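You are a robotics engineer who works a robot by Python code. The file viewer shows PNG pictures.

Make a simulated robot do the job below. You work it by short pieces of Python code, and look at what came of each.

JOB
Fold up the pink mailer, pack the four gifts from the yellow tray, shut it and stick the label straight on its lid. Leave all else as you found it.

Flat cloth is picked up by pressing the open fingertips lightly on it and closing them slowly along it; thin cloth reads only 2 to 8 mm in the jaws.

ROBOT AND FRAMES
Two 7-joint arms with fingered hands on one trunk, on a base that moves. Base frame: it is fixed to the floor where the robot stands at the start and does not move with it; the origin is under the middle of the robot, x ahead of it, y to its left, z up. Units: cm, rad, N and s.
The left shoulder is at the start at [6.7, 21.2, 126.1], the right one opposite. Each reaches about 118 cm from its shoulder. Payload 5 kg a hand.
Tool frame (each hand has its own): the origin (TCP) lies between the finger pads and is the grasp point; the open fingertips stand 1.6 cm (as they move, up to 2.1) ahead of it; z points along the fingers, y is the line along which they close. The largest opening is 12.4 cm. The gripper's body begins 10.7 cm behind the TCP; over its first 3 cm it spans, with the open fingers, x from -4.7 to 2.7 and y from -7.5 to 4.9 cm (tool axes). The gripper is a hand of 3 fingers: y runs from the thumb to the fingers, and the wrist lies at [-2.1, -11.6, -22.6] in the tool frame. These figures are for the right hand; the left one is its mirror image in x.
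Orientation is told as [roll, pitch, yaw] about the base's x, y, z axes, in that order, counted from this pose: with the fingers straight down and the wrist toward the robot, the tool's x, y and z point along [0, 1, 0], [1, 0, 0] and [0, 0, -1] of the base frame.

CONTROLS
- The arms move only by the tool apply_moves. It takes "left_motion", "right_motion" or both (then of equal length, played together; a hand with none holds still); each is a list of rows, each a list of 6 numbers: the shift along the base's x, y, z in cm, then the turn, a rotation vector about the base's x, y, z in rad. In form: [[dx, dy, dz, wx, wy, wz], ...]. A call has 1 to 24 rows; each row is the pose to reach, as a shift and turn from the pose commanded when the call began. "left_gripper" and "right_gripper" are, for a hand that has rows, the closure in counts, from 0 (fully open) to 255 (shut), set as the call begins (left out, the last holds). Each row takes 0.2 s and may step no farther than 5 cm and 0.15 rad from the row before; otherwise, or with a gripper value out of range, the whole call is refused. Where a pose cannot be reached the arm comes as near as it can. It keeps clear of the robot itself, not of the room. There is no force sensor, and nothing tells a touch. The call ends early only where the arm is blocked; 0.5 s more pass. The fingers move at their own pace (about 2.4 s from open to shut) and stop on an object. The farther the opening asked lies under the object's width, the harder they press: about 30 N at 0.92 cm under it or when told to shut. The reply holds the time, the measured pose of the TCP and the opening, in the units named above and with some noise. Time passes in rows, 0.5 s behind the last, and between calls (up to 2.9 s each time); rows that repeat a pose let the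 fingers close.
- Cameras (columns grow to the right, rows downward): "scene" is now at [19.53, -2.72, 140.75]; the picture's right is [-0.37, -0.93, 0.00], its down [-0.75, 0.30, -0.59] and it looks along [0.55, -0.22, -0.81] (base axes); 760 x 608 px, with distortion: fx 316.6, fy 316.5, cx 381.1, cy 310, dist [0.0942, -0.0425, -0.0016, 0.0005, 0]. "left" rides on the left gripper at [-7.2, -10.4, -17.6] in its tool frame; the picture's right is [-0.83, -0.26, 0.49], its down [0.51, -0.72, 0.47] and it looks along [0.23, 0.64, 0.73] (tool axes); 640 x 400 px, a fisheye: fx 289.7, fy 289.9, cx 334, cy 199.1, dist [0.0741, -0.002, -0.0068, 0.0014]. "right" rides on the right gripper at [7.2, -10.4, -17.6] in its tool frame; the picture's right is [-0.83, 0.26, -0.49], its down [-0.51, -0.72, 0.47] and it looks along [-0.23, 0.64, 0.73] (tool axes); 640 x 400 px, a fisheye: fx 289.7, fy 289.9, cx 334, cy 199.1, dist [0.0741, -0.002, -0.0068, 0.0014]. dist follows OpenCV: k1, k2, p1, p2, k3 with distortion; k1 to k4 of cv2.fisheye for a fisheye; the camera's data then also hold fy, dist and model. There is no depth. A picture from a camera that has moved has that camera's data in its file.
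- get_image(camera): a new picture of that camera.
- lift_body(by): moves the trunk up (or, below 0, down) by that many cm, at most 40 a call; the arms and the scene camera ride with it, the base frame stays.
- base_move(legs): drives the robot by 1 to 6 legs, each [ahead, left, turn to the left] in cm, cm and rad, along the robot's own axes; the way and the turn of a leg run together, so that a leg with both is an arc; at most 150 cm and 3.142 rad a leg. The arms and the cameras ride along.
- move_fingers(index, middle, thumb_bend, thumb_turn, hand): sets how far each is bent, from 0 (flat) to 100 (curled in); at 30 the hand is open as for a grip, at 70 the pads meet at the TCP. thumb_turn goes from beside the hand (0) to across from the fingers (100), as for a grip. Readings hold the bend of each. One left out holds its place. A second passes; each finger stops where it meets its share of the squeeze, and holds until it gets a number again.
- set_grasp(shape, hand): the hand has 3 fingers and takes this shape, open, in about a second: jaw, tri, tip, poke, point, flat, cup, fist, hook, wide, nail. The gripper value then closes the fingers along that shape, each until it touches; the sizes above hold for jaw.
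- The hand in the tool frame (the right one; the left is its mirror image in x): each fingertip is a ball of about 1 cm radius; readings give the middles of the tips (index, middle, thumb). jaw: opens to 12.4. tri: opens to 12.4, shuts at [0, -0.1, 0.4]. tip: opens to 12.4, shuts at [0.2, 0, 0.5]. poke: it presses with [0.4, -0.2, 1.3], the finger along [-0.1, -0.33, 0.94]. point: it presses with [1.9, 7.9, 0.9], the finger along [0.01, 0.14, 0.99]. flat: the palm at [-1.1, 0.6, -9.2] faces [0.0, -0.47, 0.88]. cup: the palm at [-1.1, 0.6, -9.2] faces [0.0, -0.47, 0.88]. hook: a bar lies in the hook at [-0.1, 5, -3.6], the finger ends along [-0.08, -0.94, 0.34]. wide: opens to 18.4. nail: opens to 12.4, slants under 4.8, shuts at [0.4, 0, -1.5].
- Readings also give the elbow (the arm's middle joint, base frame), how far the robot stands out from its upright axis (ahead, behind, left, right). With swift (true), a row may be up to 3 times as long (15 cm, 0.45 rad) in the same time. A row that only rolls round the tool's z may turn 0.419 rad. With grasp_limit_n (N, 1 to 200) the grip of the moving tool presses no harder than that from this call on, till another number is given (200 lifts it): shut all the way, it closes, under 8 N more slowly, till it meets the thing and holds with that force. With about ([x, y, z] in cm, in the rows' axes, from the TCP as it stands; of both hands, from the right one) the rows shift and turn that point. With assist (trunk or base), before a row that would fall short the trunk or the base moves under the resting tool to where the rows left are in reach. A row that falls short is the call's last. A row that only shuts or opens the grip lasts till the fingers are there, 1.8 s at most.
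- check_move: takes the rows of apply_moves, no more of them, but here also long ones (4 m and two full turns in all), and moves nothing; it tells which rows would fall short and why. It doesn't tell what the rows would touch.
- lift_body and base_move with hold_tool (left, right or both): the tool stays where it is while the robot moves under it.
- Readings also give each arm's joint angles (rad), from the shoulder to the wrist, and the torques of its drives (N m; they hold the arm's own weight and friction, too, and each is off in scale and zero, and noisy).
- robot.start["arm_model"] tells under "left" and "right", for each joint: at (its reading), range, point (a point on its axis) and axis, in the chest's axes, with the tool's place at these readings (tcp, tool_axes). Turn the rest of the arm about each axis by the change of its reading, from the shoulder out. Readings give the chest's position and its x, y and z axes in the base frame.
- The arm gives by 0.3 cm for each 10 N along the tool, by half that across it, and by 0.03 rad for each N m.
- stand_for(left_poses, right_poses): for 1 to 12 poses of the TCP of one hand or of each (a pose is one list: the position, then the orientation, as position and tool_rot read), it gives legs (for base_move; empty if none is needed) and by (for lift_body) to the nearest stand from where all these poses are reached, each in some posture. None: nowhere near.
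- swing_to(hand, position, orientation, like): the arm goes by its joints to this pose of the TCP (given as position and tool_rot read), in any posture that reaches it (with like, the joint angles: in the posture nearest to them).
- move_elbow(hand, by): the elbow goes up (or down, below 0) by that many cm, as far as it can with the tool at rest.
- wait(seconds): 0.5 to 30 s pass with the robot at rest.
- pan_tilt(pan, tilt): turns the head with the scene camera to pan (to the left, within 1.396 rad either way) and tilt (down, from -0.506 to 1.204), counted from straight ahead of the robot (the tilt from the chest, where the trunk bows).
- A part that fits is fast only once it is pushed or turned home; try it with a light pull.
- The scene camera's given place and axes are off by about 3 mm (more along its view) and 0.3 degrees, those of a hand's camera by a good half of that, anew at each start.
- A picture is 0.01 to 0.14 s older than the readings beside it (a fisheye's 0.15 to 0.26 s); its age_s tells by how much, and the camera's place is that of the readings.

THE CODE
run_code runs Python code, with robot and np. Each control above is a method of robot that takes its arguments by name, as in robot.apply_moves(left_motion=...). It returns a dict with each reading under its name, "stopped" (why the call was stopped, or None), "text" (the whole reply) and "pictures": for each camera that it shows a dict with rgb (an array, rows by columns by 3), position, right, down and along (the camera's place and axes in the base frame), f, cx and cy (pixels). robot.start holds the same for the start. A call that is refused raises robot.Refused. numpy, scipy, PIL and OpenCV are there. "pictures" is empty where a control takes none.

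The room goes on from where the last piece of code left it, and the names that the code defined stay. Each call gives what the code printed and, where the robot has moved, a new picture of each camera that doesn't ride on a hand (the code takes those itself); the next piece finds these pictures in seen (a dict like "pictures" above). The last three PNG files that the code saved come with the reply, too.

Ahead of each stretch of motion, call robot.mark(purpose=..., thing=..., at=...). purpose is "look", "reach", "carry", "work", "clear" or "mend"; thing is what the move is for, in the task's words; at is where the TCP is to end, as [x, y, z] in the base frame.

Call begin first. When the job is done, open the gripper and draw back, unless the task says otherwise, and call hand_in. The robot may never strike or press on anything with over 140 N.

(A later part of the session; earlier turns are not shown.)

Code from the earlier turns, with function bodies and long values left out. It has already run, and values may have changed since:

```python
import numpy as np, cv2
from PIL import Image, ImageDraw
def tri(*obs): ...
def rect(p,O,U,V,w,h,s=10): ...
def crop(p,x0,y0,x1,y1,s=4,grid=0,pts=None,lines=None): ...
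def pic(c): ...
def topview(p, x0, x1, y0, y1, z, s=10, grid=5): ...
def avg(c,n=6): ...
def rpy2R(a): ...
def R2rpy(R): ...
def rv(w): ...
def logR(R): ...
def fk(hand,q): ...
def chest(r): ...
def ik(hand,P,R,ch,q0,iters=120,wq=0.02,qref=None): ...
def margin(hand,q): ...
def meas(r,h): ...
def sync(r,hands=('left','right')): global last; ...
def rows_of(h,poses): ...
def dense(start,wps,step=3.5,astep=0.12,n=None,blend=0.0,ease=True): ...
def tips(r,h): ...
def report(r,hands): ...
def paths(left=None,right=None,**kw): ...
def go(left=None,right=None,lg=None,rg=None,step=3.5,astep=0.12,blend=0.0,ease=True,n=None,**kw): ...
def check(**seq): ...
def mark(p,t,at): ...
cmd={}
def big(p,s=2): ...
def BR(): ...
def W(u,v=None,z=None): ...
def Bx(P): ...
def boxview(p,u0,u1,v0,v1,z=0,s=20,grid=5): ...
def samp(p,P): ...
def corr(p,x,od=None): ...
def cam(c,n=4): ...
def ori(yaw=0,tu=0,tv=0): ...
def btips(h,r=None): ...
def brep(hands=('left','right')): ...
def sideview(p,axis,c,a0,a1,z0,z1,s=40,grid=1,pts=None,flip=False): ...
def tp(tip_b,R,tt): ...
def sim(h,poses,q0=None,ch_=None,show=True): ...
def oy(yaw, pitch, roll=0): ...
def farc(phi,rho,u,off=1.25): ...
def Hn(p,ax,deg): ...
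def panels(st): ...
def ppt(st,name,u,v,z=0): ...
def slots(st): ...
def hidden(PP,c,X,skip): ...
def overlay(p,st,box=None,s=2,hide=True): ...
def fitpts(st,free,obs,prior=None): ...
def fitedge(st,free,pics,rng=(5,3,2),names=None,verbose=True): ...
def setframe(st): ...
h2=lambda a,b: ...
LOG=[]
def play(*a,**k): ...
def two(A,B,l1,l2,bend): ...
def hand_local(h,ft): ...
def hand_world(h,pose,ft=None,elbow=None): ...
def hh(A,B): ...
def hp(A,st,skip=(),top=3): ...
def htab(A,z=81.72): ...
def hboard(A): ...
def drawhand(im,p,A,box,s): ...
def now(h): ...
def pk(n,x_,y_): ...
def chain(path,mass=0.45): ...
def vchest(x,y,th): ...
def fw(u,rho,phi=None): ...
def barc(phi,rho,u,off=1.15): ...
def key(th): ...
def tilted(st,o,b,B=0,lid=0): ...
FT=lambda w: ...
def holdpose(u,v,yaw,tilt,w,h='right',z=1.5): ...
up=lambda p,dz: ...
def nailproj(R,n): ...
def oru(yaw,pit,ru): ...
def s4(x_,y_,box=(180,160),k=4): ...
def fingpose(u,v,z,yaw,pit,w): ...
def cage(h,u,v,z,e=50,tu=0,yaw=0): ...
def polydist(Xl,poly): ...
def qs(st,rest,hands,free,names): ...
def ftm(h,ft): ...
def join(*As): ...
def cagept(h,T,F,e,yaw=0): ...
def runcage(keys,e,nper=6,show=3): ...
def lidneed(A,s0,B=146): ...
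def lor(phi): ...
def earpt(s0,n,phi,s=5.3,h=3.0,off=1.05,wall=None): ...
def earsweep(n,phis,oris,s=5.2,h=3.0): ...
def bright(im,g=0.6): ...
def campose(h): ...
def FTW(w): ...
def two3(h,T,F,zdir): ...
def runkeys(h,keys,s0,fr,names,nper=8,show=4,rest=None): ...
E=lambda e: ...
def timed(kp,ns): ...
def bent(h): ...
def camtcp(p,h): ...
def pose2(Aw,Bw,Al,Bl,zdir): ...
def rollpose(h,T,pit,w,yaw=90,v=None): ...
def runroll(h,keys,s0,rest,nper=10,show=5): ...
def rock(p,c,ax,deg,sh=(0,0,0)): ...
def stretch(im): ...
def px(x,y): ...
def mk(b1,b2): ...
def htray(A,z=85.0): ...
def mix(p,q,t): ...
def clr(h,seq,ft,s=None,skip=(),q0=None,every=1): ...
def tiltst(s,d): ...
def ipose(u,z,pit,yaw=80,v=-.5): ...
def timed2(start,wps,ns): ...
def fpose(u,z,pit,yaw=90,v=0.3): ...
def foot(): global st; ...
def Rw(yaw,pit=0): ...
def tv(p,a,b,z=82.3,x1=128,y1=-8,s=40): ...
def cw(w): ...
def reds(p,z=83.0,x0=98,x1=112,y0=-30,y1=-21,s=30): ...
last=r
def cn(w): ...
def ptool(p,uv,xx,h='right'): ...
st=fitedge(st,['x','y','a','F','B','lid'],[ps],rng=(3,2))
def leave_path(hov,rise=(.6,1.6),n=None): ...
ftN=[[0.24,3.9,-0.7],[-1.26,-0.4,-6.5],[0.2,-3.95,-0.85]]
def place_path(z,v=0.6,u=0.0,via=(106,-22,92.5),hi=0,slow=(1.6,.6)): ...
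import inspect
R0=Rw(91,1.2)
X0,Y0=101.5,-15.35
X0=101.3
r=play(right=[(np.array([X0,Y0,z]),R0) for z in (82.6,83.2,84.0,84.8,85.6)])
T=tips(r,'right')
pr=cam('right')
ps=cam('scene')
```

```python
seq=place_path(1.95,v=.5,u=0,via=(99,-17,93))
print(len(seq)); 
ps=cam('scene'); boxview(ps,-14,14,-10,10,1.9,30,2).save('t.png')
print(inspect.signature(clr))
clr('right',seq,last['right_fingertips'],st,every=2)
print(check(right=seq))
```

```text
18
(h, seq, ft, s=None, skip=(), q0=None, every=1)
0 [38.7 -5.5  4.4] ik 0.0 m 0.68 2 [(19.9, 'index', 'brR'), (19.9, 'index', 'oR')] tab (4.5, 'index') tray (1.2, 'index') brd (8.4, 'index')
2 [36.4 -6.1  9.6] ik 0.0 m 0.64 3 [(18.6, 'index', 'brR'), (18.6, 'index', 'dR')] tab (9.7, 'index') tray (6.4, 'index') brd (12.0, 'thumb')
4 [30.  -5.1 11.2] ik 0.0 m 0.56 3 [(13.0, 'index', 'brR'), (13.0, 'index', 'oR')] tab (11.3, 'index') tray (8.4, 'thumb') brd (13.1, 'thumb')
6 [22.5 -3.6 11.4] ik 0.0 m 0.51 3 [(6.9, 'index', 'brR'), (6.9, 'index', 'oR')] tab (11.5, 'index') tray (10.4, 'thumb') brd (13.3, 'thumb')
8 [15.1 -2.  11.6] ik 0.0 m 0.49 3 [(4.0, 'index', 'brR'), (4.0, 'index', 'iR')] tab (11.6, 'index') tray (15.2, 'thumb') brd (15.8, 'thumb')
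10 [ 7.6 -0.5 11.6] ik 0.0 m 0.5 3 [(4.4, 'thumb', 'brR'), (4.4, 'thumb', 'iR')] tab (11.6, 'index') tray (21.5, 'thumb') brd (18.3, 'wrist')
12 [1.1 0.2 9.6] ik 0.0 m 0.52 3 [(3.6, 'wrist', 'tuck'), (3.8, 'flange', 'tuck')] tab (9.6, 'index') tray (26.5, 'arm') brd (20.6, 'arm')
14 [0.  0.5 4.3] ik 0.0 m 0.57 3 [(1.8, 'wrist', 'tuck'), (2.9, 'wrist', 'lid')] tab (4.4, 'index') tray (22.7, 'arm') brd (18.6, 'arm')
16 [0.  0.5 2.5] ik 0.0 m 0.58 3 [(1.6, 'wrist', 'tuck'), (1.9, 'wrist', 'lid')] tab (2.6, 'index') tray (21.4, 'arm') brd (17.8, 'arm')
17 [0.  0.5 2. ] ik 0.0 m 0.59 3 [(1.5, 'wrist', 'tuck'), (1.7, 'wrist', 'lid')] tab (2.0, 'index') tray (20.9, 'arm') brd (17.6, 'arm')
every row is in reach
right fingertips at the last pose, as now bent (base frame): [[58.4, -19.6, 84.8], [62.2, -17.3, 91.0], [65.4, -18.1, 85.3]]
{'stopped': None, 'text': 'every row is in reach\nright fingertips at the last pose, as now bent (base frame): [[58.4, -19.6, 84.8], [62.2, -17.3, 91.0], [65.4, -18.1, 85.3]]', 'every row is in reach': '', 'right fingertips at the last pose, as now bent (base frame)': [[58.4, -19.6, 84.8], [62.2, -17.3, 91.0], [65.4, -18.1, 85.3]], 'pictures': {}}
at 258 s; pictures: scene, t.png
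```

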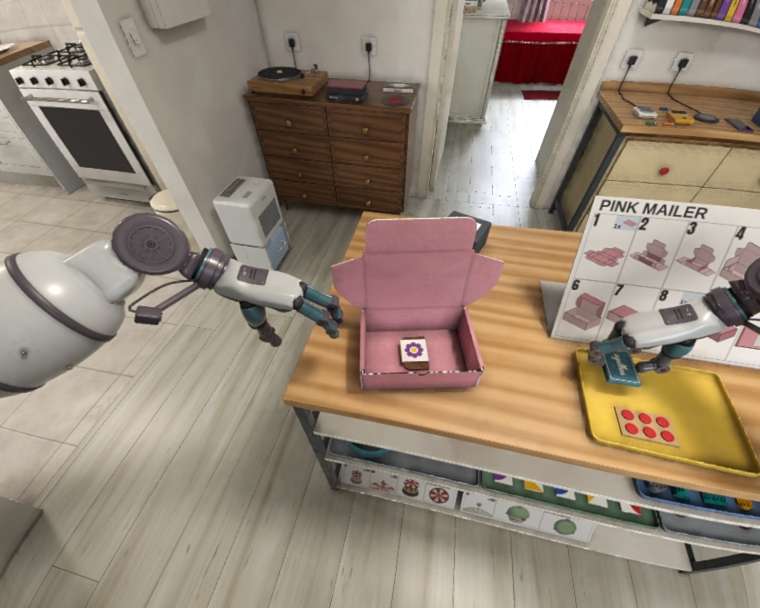

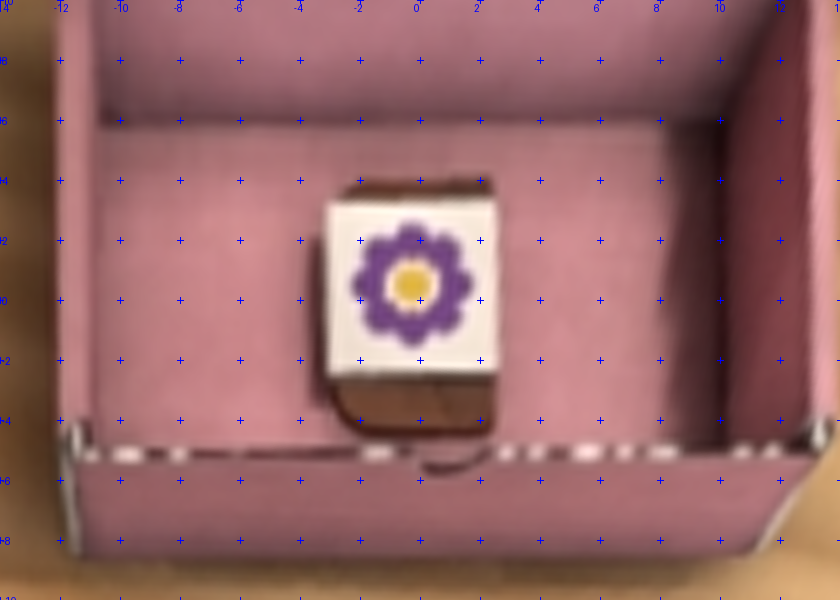

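```python
mark('carry','needle book',W(0,.5,1.95))
r=play(right=seq)
print(Bx(meas(r,'right')[0]), Bx(tips(r,'right')), r['right_fingertips'])
pr=cam('right'); Image.fromarray(pr['rgb']).save('r.png')
ps=cam('scene'); crop(ps,340,270,500,400,6).save('s.png')
```

```text
right P [ 61.97 -18.69  84.37] rpy [   0.1   -0.7 -166.9] err [-0.03 -0.16  0.5 ] [-0.1 -0.3 -0.1] w 5.39 elb [112. -27. 123.] marg 0.58
[-0.06407922  0.35480768  2.45      ] [[-3.71400863  0.22315878  3.26779203]
 [ 0.32973959  1.54817249  9.4931305 ]
 [ 3.42483455  0.05133717  3.92535974]] [[0.14, 3.66, -0.77], [-1.18, -0.3, -7.05], [0.3, -3.47, -1.52]]
at 262 s; pictures: scene, r.png, s.png
```

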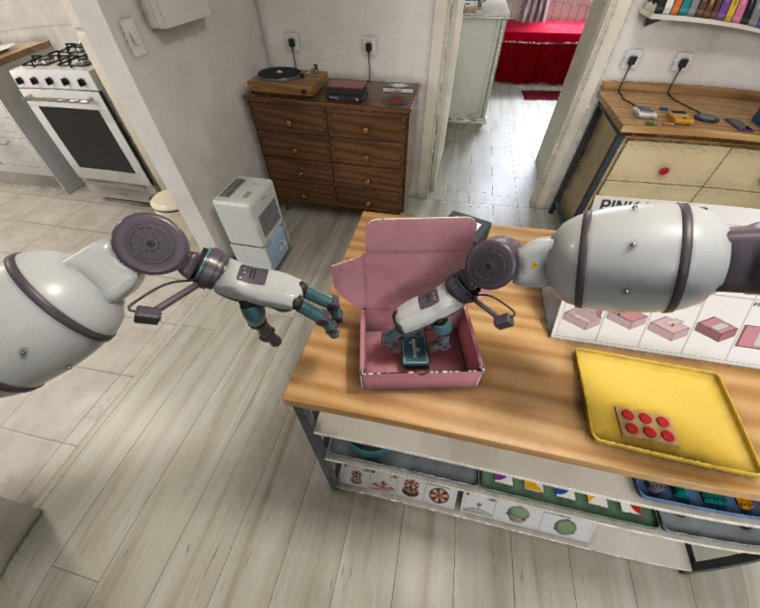

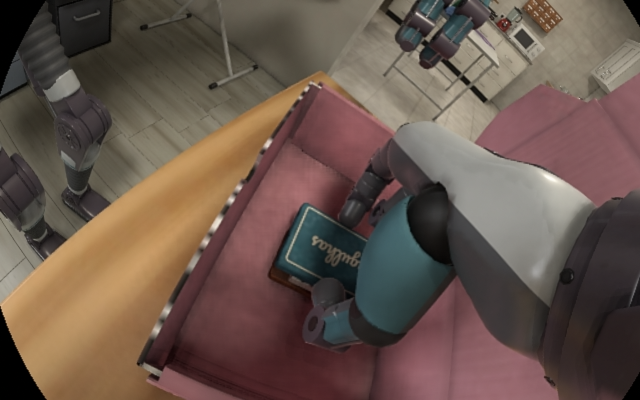

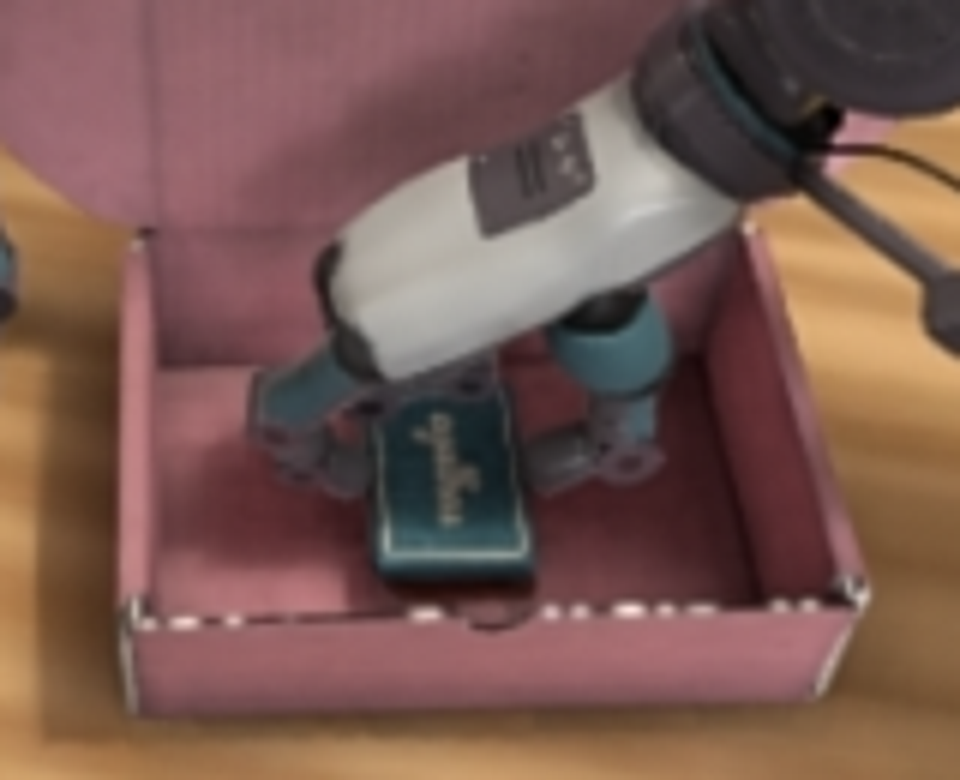

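```python
P,R=meas(last,'right')
X=tri((ps,(340+633/6-.5,270+466/6-.5)),(pr,(317,326)))
print(X)
Xp=X[0] if isinstance(X,tuple) else X
print('pin in tool',(Xp-P)@R)
n,XX,rr=hand_local('right',last['right_fingertips'])
print(np.c_[XX,rr][n=='thumb'].round(2)); print(np.c_[XX,rr][n=='index'].round(2))
print(ftN)
crop(pr,290,180,420,360,6).save('r.png')
topview(ps,94,116,-34,-16,82.6,40,2).save('t.png')
```

```text
(array([ 68.06062379, -17.93367505,  86.01370652]), [1.3470630859909958, 4.633261971600424])
pin in tool [ 0.64697247 -6.08168919 -1.72162134]
[[  0.    -2.6  -11.6    2.1 ]
 [  0.04  -3.48 -10.21   2.  ]
 [  0.09  -4.37  -8.81   1.9 ]
 [  0.13  -5.25  -7.42   1.8 ]
 [  0.17  -6.13  -6.03   1.7 ]
 [  0.17  -6.13  -6.03   1.4 ]
 [  0.21  -6.02  -4.23   1.32]
 [  0.25  -5.9   -2.44   1.25]
 [  0.25  -5.9   -2.44   1.25]
 [  0.28  -4.69  -1.98   1.18]
 [  0.3   -3.47  -1.52   1.1 ]]
[[ 1.3   3.4  -9.2   1.3 ]
 [ 1.14  4.07 -8.04  1.26]
 [ 0.98  4.75 -6.88  1.23]
 [ 0.81  5.42 -5.73  1.19]
 [ 0.65  6.1  -4.57  1.15]
 [ 0.65  6.1  -4.57  1.15]
 [ 0.49  5.74 -3.12  1.08]
 [ 0.33  5.38 -1.67  1.  ]
 [ 0.33  5.38 -1.67  1.  ]
 [ 0.24  4.52 -1.22  1.  ]
 [ 0.14  3.66 -0.77  1.  ]]
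[[0.24, 3.9, -0.7], [-1.26, -0.4, -6.5], [0.2, -3.95, -0.85]]
at 262 s; pictures: r.png, t.png
```

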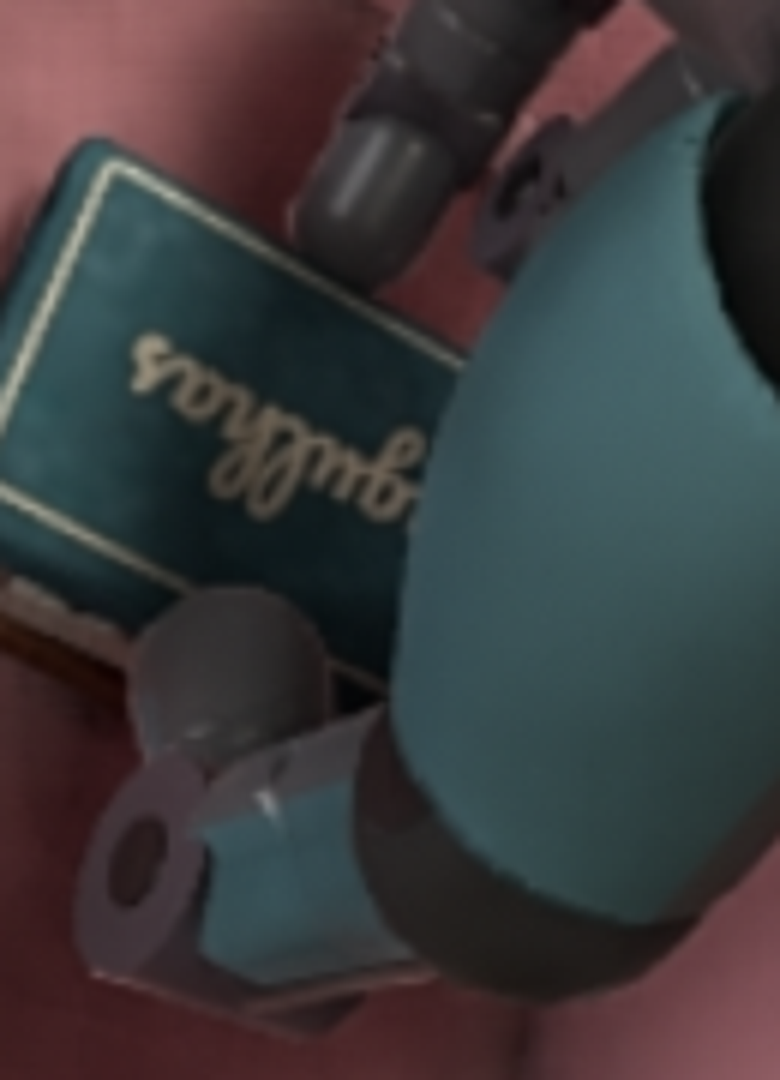

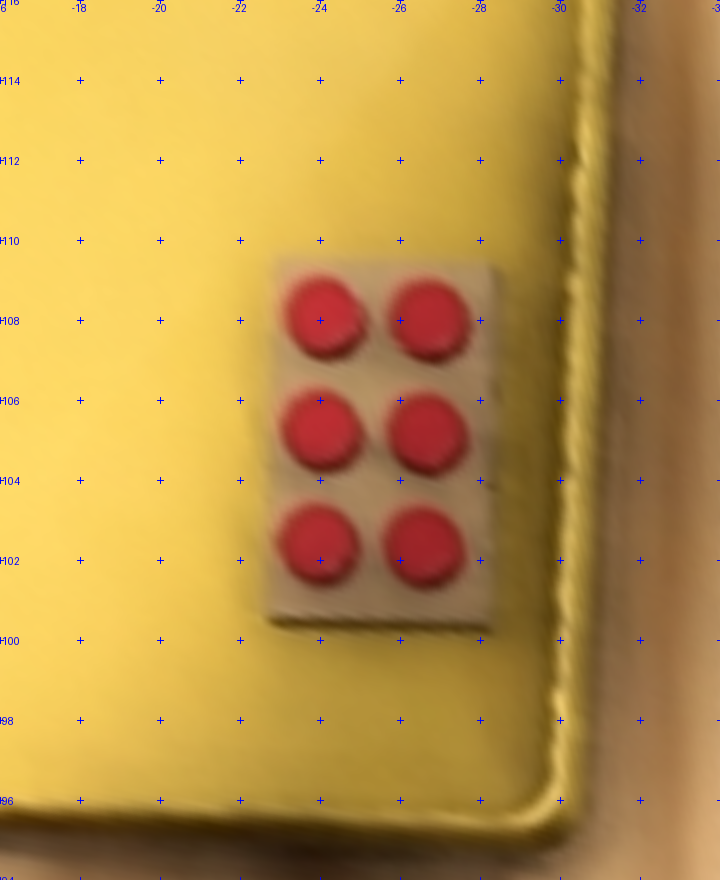

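```python
hov=(np.array([105.2,-24.9,86.0]),Rw(-1.4,1.2))
P0,Rp=cmd['right']; b=Bx(P0)
s=[(P0+[0,0,z],Rp) for z in (.55,.9,1.9)]
wp=[(W(b[0],b[1]-.3,10),Rp),(W(b[0]+7,b[1]-.9,11.8),mix((P0,Rp),hov,.05)[1]),(hov[0]+[-6,-.3,6.0],mix((P0,Rp),hov,.9)[1]),hov]
seq=s+dense(s[-1],wp,step=4.5,blend=3.5)
print(len(seq))
clr('right',seq,ftN,st,every=2)
print(check(right=seq[:24])['text'])
```

```text
25
0 [0.  0.5 2.5] ik 0.0 m 0.59 3 [(1.6, 'wrist', 'tuck'), (1.9, 'wrist', 'lid')] tab (2.4, 'thumb') tray (21.5, 'arm') brd (17.9, 'arm')
2 [0.  0.5 3.9] ik 0.0 m 0.57 3 [(1.7, 'wrist', 'tuck'), (2.6, 'wrist', 'lid')] tab (3.7, 'thumb') tray (22.5, 'arm') brd (18.4, 'arm')
4 [0.  0.4 6.4] ik 0.0 m 0.55 3 [(2.2, 'wrist', 'tuck'), (3.4, 'flange', 'tuck')] tab (6.3, 'thumb') tray (24.5, 'arm') brd (19.6, 'arm')
6 [ 3.8 -0.1 11. ] ik 0.0 m 0.5 3 [(4.3, 'thumb', 'brR'), (4.3, 'thumb', 'iR')] tab (10.8, 'thumb') tray (24.4, 'thumb') brd (20.6, 'wrist')
8 [ 9.5 -1.7 11.6] ik 0.0 m 0.41 3 [(4.1, 'thumb', 'brR'), (4.1, 'thumb', 'oR')] tab (11.5, 'thumb') tray (19.4, 'thumb') brd (19.8, 'wrist')
10 [13.6 -3.7 11.4] ik 0.0 m 0.16 6 [(3.8, 'index', 'brR'), (3.8, 'index', 'iR')] tab (11.3, 'thumb') tray (15.8, 'thumb') brd (19.5, 'thumb')
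12 [17.6 -5.8 11.1] ik 0.0 m 0.0 6 [(4.3, 'index', 'brR'), (4.3, 'index', 'oR')] tab (11.0, 'thumb') tray (12.7, 'thumb') brd (19.1, 'thumb')
14 [21.7 -7.9 10.9] ik 0.0 m 0.0 6 [(7.2, 'index', 'brR'), (7.2, 'index', 'oR')] tab (10.8, 'thumb') tray (10.3, 'thumb') brd (17.7, 'middle')
16 [ 25.8 -10.   10.6] ik 0.0 m 0.0 6 [(11.4, 'index', 'brR'), (11.4, 'index', 'oR')] tab (10.5, 'thumb') tray (8.0, 'thumb') brd (15.7, 'index')
18 [ 29.9 -12.   10.4] ik 0.0 m 0.0 6 [(16.3, 'index', 'brR'), (16.3, 'index', 'oR')] tab (10.2, 'thumb') tray (7.0, 'thumb') brd (14.7, 'index')
20 [ 34.  -14.1   9.9] ik 0.0 m 0.0 6 [(21.5, 'index', 'brR'), (21.5, 'index', 'oR')] tab (9.8, 'thumb') tray (6.5, 'thumb') brd (14.9, 'index')
22 [ 38.8 -15.2   5.9] ik 0.0 m 0.01 6 [(26.5, 'index', 'brR'), (26.5, 'index', 'oR')] tab (5.8, 'thumb') tray (2.5, 'thumb') brd (12.8, 'index')
24 [ 40.6 -15.6   4.1] ik 0.0 m 0.01 6 [(27.3, 'cam', 'F'), (27.3, 'cam', 'eFR')] tab (3.9, 'thumb') tray (0.7, 'thumb') brd (11.8, 'index')
every row is in reach
right fingertips at the last pose, as now bent (base frame): [[104.6, -21.3, 87.4], [105.9, -25.4, 93.7], [104.4, -28.4, 88.0]]
every row is in reach
right fingertips at the last pose, as now bent (base frame): [[104.6, -21.3, 87.4], [105.9, -25.4, 93.7], [104.4, -28.4, 88.0]]
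at 262 s; pictures: scene
```

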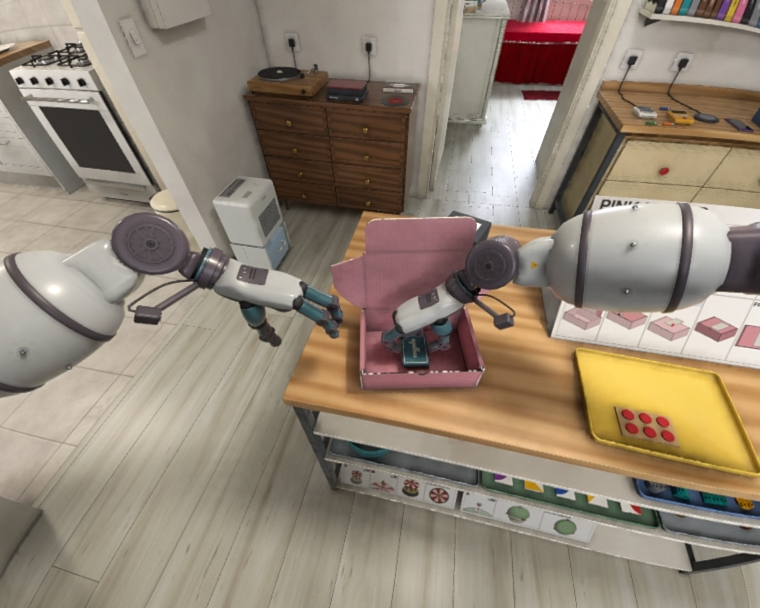

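```python
np.set_printoptions(suppress=True,linewidth=170,precision=2)
o=sim('right',seq); print(o[::2,8:].round(2))
print(last["right joints allow a turn about the tool's z of"])
```

```text
right maxerr 0.0 min margins [0.81 0.59 0.58 0.05 0.2  0.15 0.  ] elbow end [ 98. -69.  80.] min z 80.0
[[112.25 -27.41 122.51   1.95   0.84  -1.91   1.93  -1.28   0.67   2.37]
 [112.49 -27.51 123.16   1.97   0.85  -1.91   1.94  -1.27   0.69   2.38]
 [112.96 -27.77 124.4    2.     0.86  -1.9    1.96  -1.26   0.71   2.4 ]
 [116.74 -30.57 126.45   2.07   0.96  -1.88   2.02  -1.22   0.77   2.42]
 [121.99 -35.69 127.02   2.11   1.11  -1.92   2.1   -1.31   0.73   2.56]
 [125.91 -40.77 126.97   2.14   1.25  -1.97   2.2   -1.52   0.67   2.85]
 [126.3  -50.82 105.83   0.69   1.13  -0.31   2.28  -1.84   1.16   3.  ]
 [117.84 -57.81  91.35   0.44   0.75   0.14   2.35  -2.06   1.53   3.  ]
 [110.81 -61.64  85.28   0.38   0.54   0.34   2.4   -2.23   1.7    3.  ]
 [105.14 -63.76  82.1    0.37   0.38   0.48   2.44  -2.39   1.81   3.  ]
 [100.52 -64.83  80.29   0.37   0.27   0.6    2.47  -2.54   1.86   3.  ]
 [ 98.73 -68.35  79.7    0.31   0.21   0.67   2.41  -2.63   1.75   3.  ]
 [ 98.08 -69.5   79.56   0.29   0.19   0.69   2.38  -2.66   1.7    2.99]]
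[0.349, -5.76]
at 262 s; pictures: none, as the robot has not moved
```

```python
hov=(np.array([105.1,-25.3,86.0]),Rw(178.6,1.2))
wp=[(W(b[0],b[1]-.3,10),Rp),(W(b[0]+7,b[1]-.9,11.8),Rp),(W(b[0]+17,b[1]-5,11.5),mix((P0,Rp),hov,.15)[1]),(hov[0]+[-5,0,5.5],mix((P0,Rp),hov,.85)[1]),hov]
seq=s+dense(s[-1],wp,step=4.7,blend=3.5)
print(len(seq))
clr('right',seq,ftN,st,every=2)
o=sim('right',seq); print(o[::3,8:].round(2))
print(check(right=seq[:24])['text'])
```

```text
21
0 [0.  0.5 2.5] ik 0.0 m 0.59 3 [(1.6, 'wrist', 'tuck'), (1.9, 'wrist', 'lid')] tab (2.4, 'thumb') tray (21.5, 'arm') brd (17.9, 'arm')
2 [0.  0.5 3.9] ik 0.0 m 0.57 3 [(1.7, 'wrist', 'tuck'), (2.6, 'wrist', 'lid')] tab (3.7, 'thumb') tray (22.5, 'arm') brd (18.4, 'arm')
4 [0.  0.3 7.1] ik 0.0 m 0.54 3 [(2.4, 'wrist', 'tuck'), (3.5, 'flange', 'tuck')] tab (7.0, 'thumb') tray (25.0, 'arm') brd (19.8, 'arm')
6 [ 5.4 -0.4 11.3] ik 0.0 m 0.51 3 [(3.8, 'thumb', 'brR'), (3.8, 'thumb', 'iR')] tab (11.2, 'thumb') tray (23.1, 'thumb') brd (19.5, 'wrist')
8 [13.7 -3.2 11.6] ik 0.0 m 0.51 3 [(4.0, 'index', 'brR'), (4.0, 'index', 'iR')] tab (11.5, 'thumb') tray (16.0, 'thumb') brd (15.9, 'wrist')
10 [19.7 -6.  11.2] ik 0.0 m 0.53 3 [(5.3, 'index', 'brR'), (5.3, 'index', 'oR')] tab (11.1, 'thumb') tray (11.5, 'thumb') brd (14.0, 'thumb')
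12 [24.3 -8.6 10.7] ik 0.0 m 0.56 3 [(9.5, 'index', 'oR'), (9.6, 'index', 'F')] tab (10.6, 'thumb') tray (8.6, 'thumb') brd (13.5, 'thumb')
14 [ 28.9 -11.1  10.3] ik 0.0 m 0.52 5 [(15.3, 'index', 'F'), (15.3, 'index', 'eFR')] tab (10.1, 'thumb') tray (6.9, 'thumb') brd (13.8, 'thumb')
16 [ 33.5 -13.6   9.8] ik 0.0 m 0.38 5 [(20.4, 'middle', 'oR'), (20.6, 'middle', 'F')] tab (9.7, 'thumb') tray (6.4, 'thumb') brd (14.2, 'wrist')
18 [ 38.3 -15.4   6.4] ik 0.0 m 0.3 5 [(22.5, 'wrist', 'dR'), (24.0, 'flange', 'dR')] tab (6.3, 'thumb') tray (3.0, 'thumb') brd (12.8, 'thumb')
20 [ 40.4 -15.9   4.1] ik 0.0 m 0.3 5 [(22.9, 'wrist', 'dR'), (25.0, 'flange', 'dR')] tab (3.9, 'thumb') tray (0.7, 'thumb') brd (11.6, 'thumb')
right maxerr 0.0 min margins [0.91 1.2  0.65 0.51 1.58 0.3  0.6 ] elbow end [129. -46. 124.] min z 123.0
[[112.25 -27.41 122.51   1.95   0.84  -1.91   1.93  -1.28   0.67   2.37]
 [112.64 -27.59 123.56   1.98   0.85  -1.9    1.95  -1.27   0.69   2.38]
 [117.67 -31.37 126.24   2.06   0.99  -1.86   2.01  -1.17   0.82   2.32]
 [124.32 -38.52 125.51   2.04   1.19  -1.83   2.    -1.02   1.06   1.89]
 [126.17 -41.16 125.25   2.02   1.26  -1.83   1.96  -0.98   1.32   1.52]
 [127.67 -43.61 125.18   2.03   1.32  -1.84   1.94  -1.03   1.56   1.19]
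 [128.77 -45.66 124.58   1.99   1.36  -1.89   1.92  -1.19   1.71   0.83]]
every row is in reach
right fingertips at the last pose, as now bent (base frame): [[105.2, -29.0, 87.0], [103.9, -24.8, 93.2], [105.5, -21.9, 87.5]]
every row is in reach
right fingertips at the last pose, as now bent (base frame): [[105.2, -29.0, 87.0], [103.9, -24.8, 93.2], [105.5, -21.9, 87.5]]
at 262 s; pictures: scene
```

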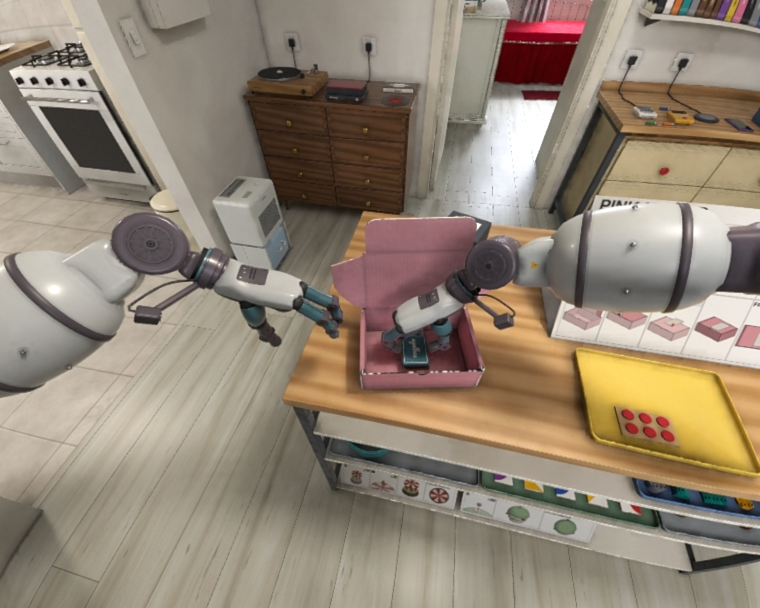

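```python
mark('reach','button card',hov[0])
r=play(right=seq,rg=cn(5.8),grasp_limit_n=200)
print(tips(r,'right'), r['right_fingertips'], r['right_joint angles'])
pr=cam('right'); Image.fromarray(pr['rgb']).save('r.png')
topview(pr,94,116,-34,-16,82.6,40,2).save('t.png')
ps=cam('scene'); crop(ps,340,270,500,400,6).save('s.png')
```

```text
right P [105.08 -25.27  86.01] rpy [ -0.1  -1.2 -91.5] err [-0.02  0.03  0.01] [-0.   0.1 -0.1] w 5.77 elb [129. -46. 124.] marg 0.3
[[105.   -29.08  86.76]
 [103.89 -24.57  91.75]
 [105.35 -21.27  86.76]] [[0.02, 3.83, -0.67], [-1.22, -0.55, -5.75], [0.16, -3.99, -0.83]] [1.953, 1.365, -1.899, 1.892, -1.255, 1.707, 0.721]
at 267 s; pictures: scene, r.png, t.png, s.png
```

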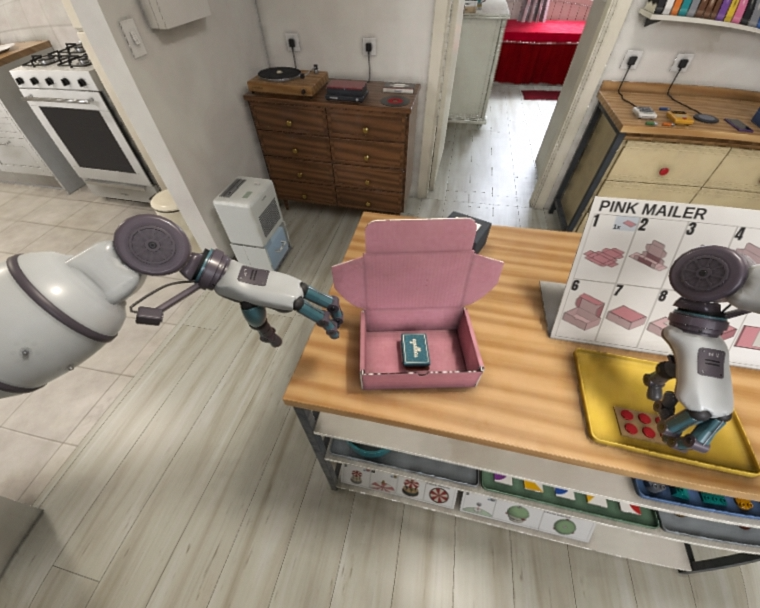

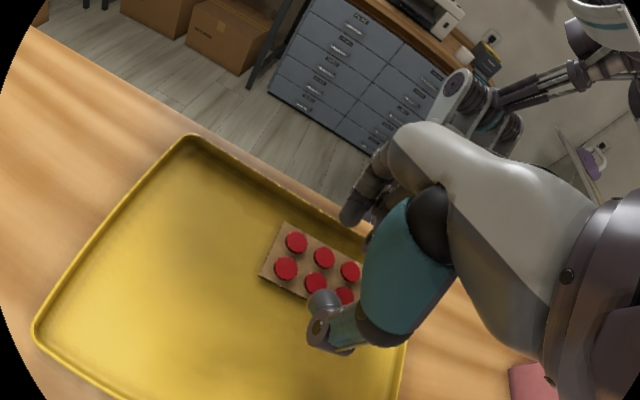

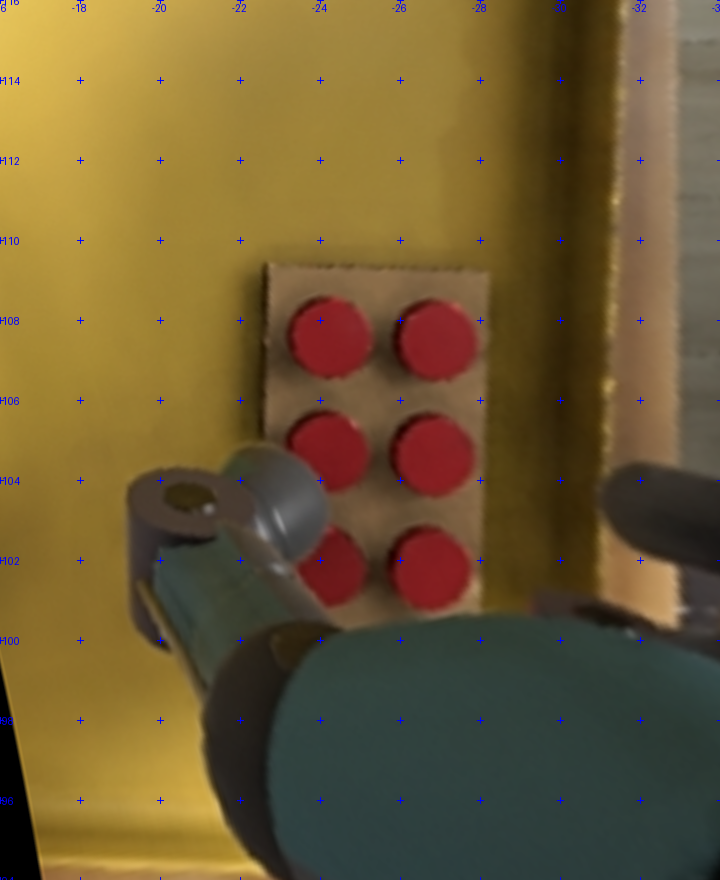

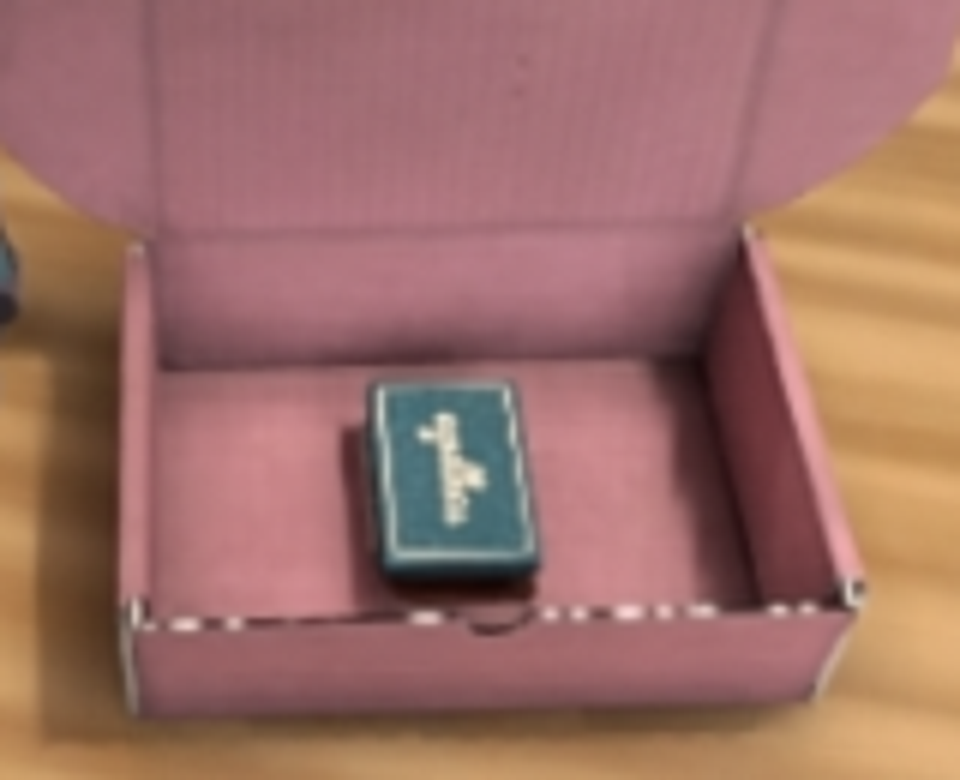

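```python
R0=Rw(178.8,1.2); X0=104.75
mark('reach','button card',[X0,-24.2,82.7])
r=play(right=[(np.array([X0,-25.25,84.2]),R0),(np.array([X0,-25.25,83.1]),R0),(np.array([X0,-25.25,82.68]),R0),(np.array([X0,-24.2,82.68]),R0)])
print(tips(r,'right'), r['right_fingertips'])
pr=cam('right'); crop(pr,240,160,420,360,5).save('r.png')
topview(pr,94,116,-34,-16,82.6,40,2).save('t.png')
ps=cam('scene'); crop(ps,590,370,730,470,6).save('s.png')
```

```text
right P [104.77 -24.12  82.91] rpy [ -0.2  -1.2 -91.5] err [0.02 0.08 0.23] [ 0.   0.2 -0.3] w 5.78 elb [128. -44. 123.] marg 0.35
[[104.69 -27.93  83.66]
 [103.59 -23.42  88.65]
 [104.93 -20.21  83.64]] [[0.02, 3.83, -0.67], [-1.22, -0.55, -5.75], [0.05, -3.9, -0.81]]
at 268 s; pictures: scene, r.png, t.png, s.png
```

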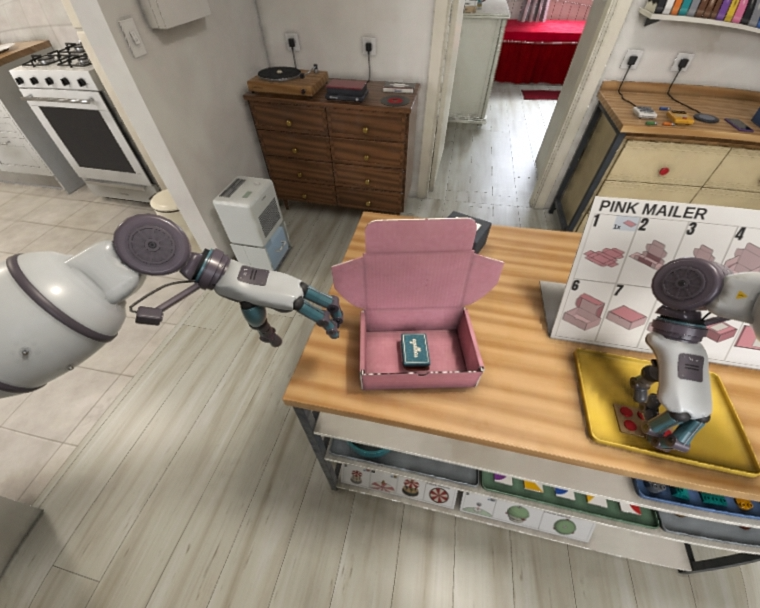

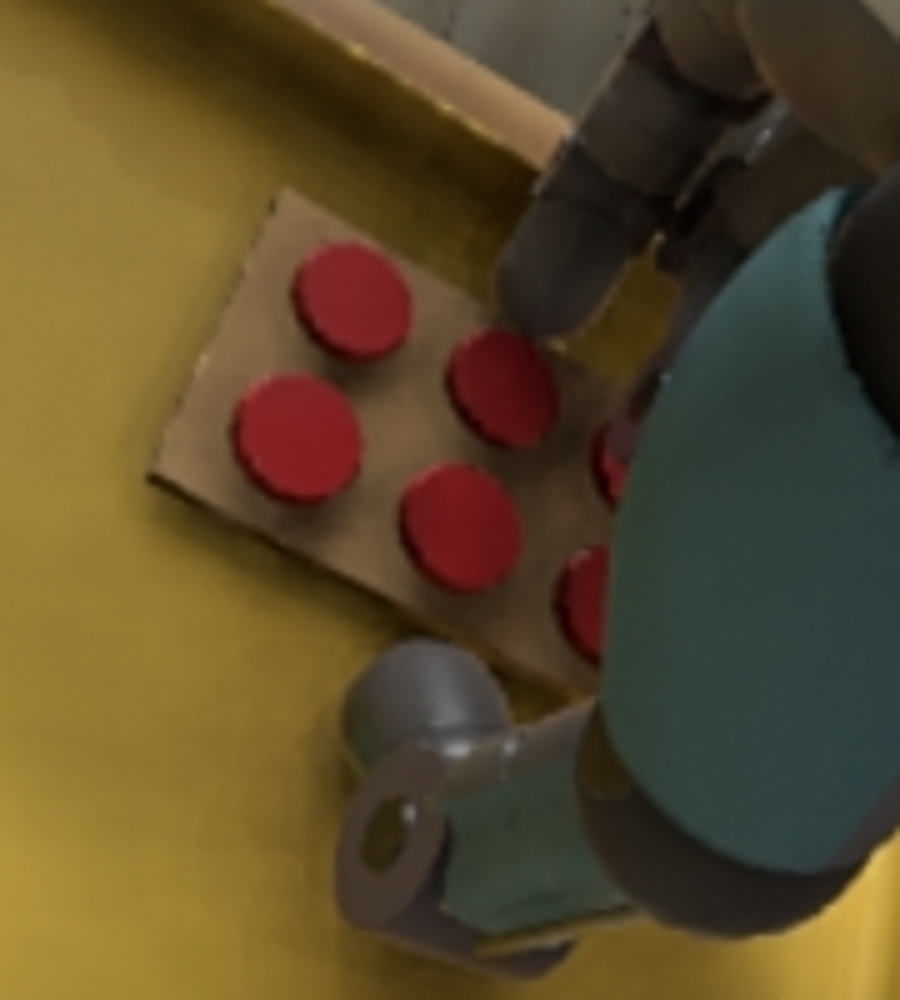

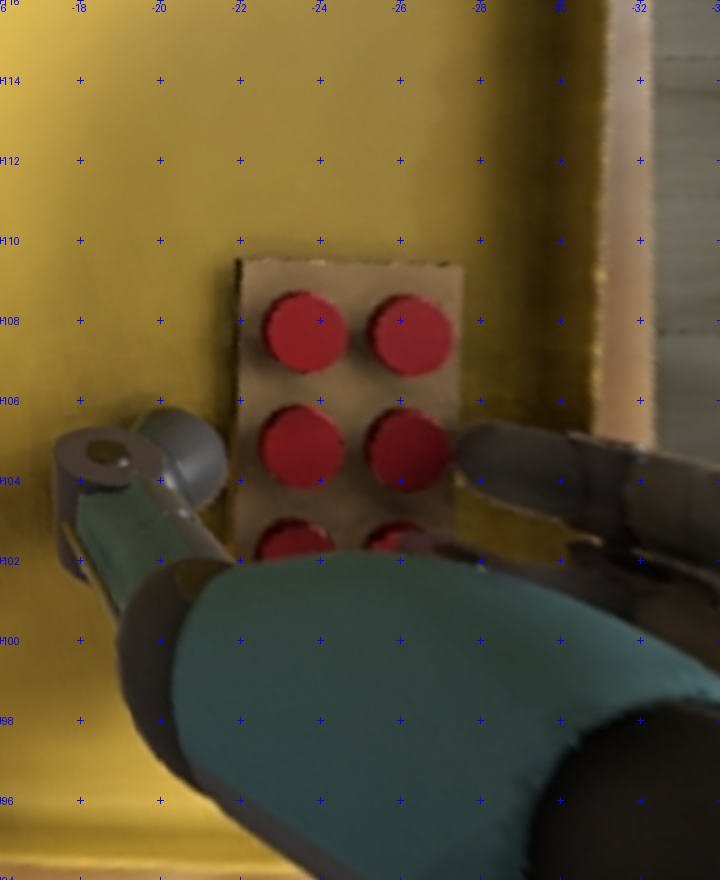

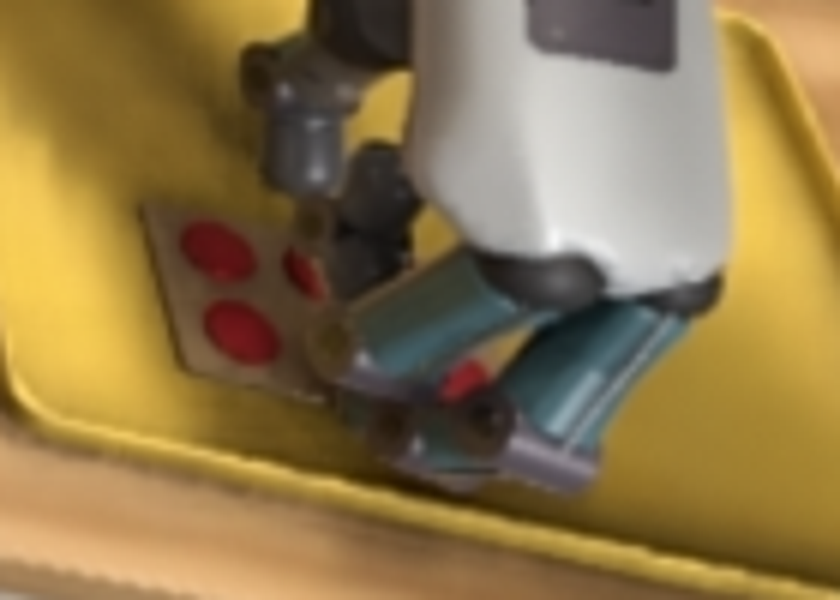

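```python
Y0=-24.15
r=play(right=[(np.array([X0,Y0,z]),R0) for z in (82.45,82.2,82.1,82.1)],rg=255,grasp_limit_n=6)
T=tips(r,'right'); print(T, np.linalg.norm(T[0]-T[2]), r['right_fingertips'])
pr=cam('right'); crop(pr,240,160,420,360,5).save('r.png')
topview(pr,94,116,-34,-16,82.6,40,2).save('t.png')
```

```text
right P [104.62 -24.26  82.25] rpy [ -0.1  -1.2 -91.5] err [-0.13 -0.11  0.15] [-0.   0.1 -0.3] w 4.28 elb [128. -44. 123.] marg 0.36
[[104.91 -27.45  83.83]
 [103.43 -23.56  87.99]
 [104.94 -21.32  83.85]] 6.123218108151954 [[0.37, 3.21, -1.51], [-1.22, -0.55, -5.75], [0.24, -2.91, -1.66]]
at 269 s; pictures: scene, r.png, t.png
```

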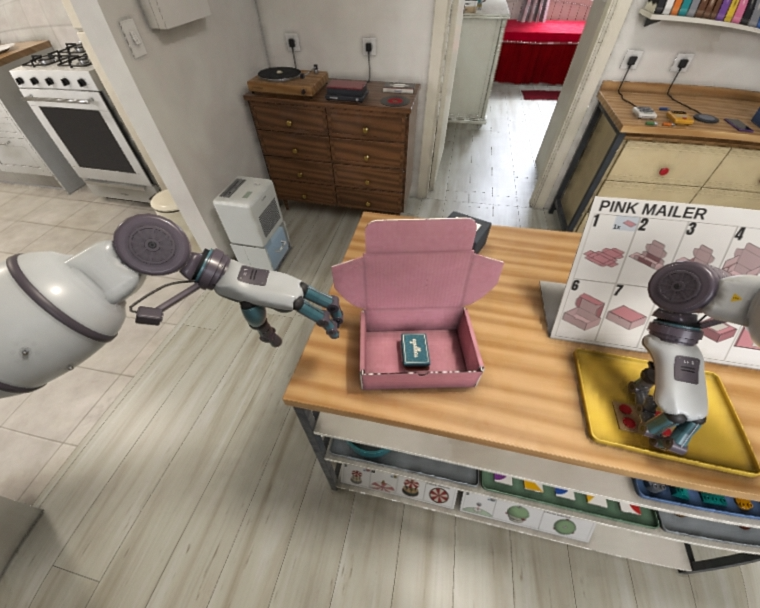

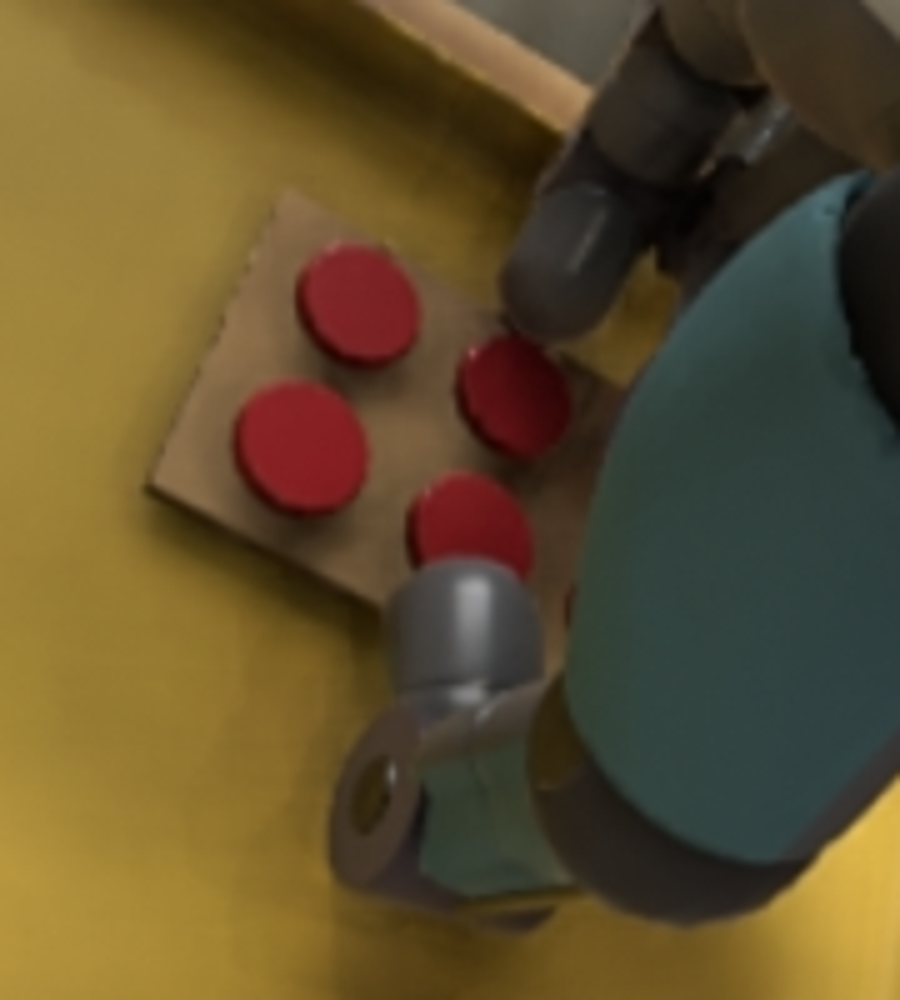

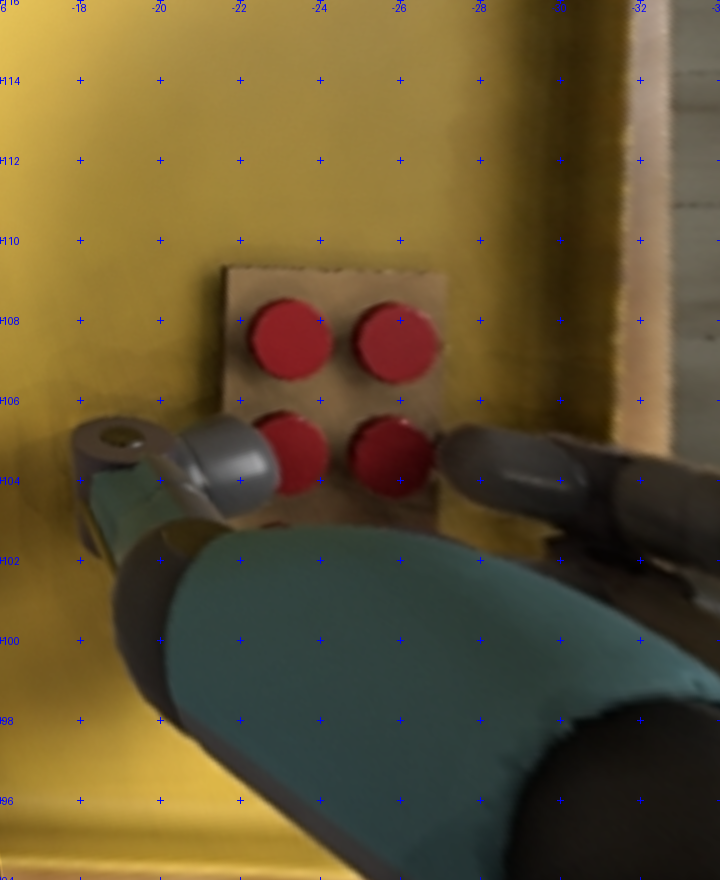

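```python
mark('carry','button card',W(0,.5,2.7))
r=play(right=[(np.array([X0,Y0,z]),R0) for z in (82.5,83.1,83.9,84.7,85.5)])
T=tips(r,'right'); print(T, np.linalg.norm(T[0]-T[2]), r['right_fingertips'])
pr=cam('right'); crop(pr,240,160,420,360,5).save('r.png')
ps=cam('scene'); crop(ps,590,370,730,470,6).save('s.png')
```

```text
right P [104.68 -24.31  85.61] rpy [ -0.1  -1.1 -91.5] err [-0.07 -0.16  0.11] [ 0.1  0.1 -0.3] w 4.06 elb [128. -45. 124.] marg 0.3
[[105.01 -27.44  87.17]
 [103.46 -23.83  92.7 ]
 [105.09 -21.36  87.27]] 6.084504910015273 [[0.41, 3.15, -1.5], [-1.25, -0.31, -7.09], [0.33, -2.93, -1.72]]
at 271 s; pictures: scene, r.png, s.png
```

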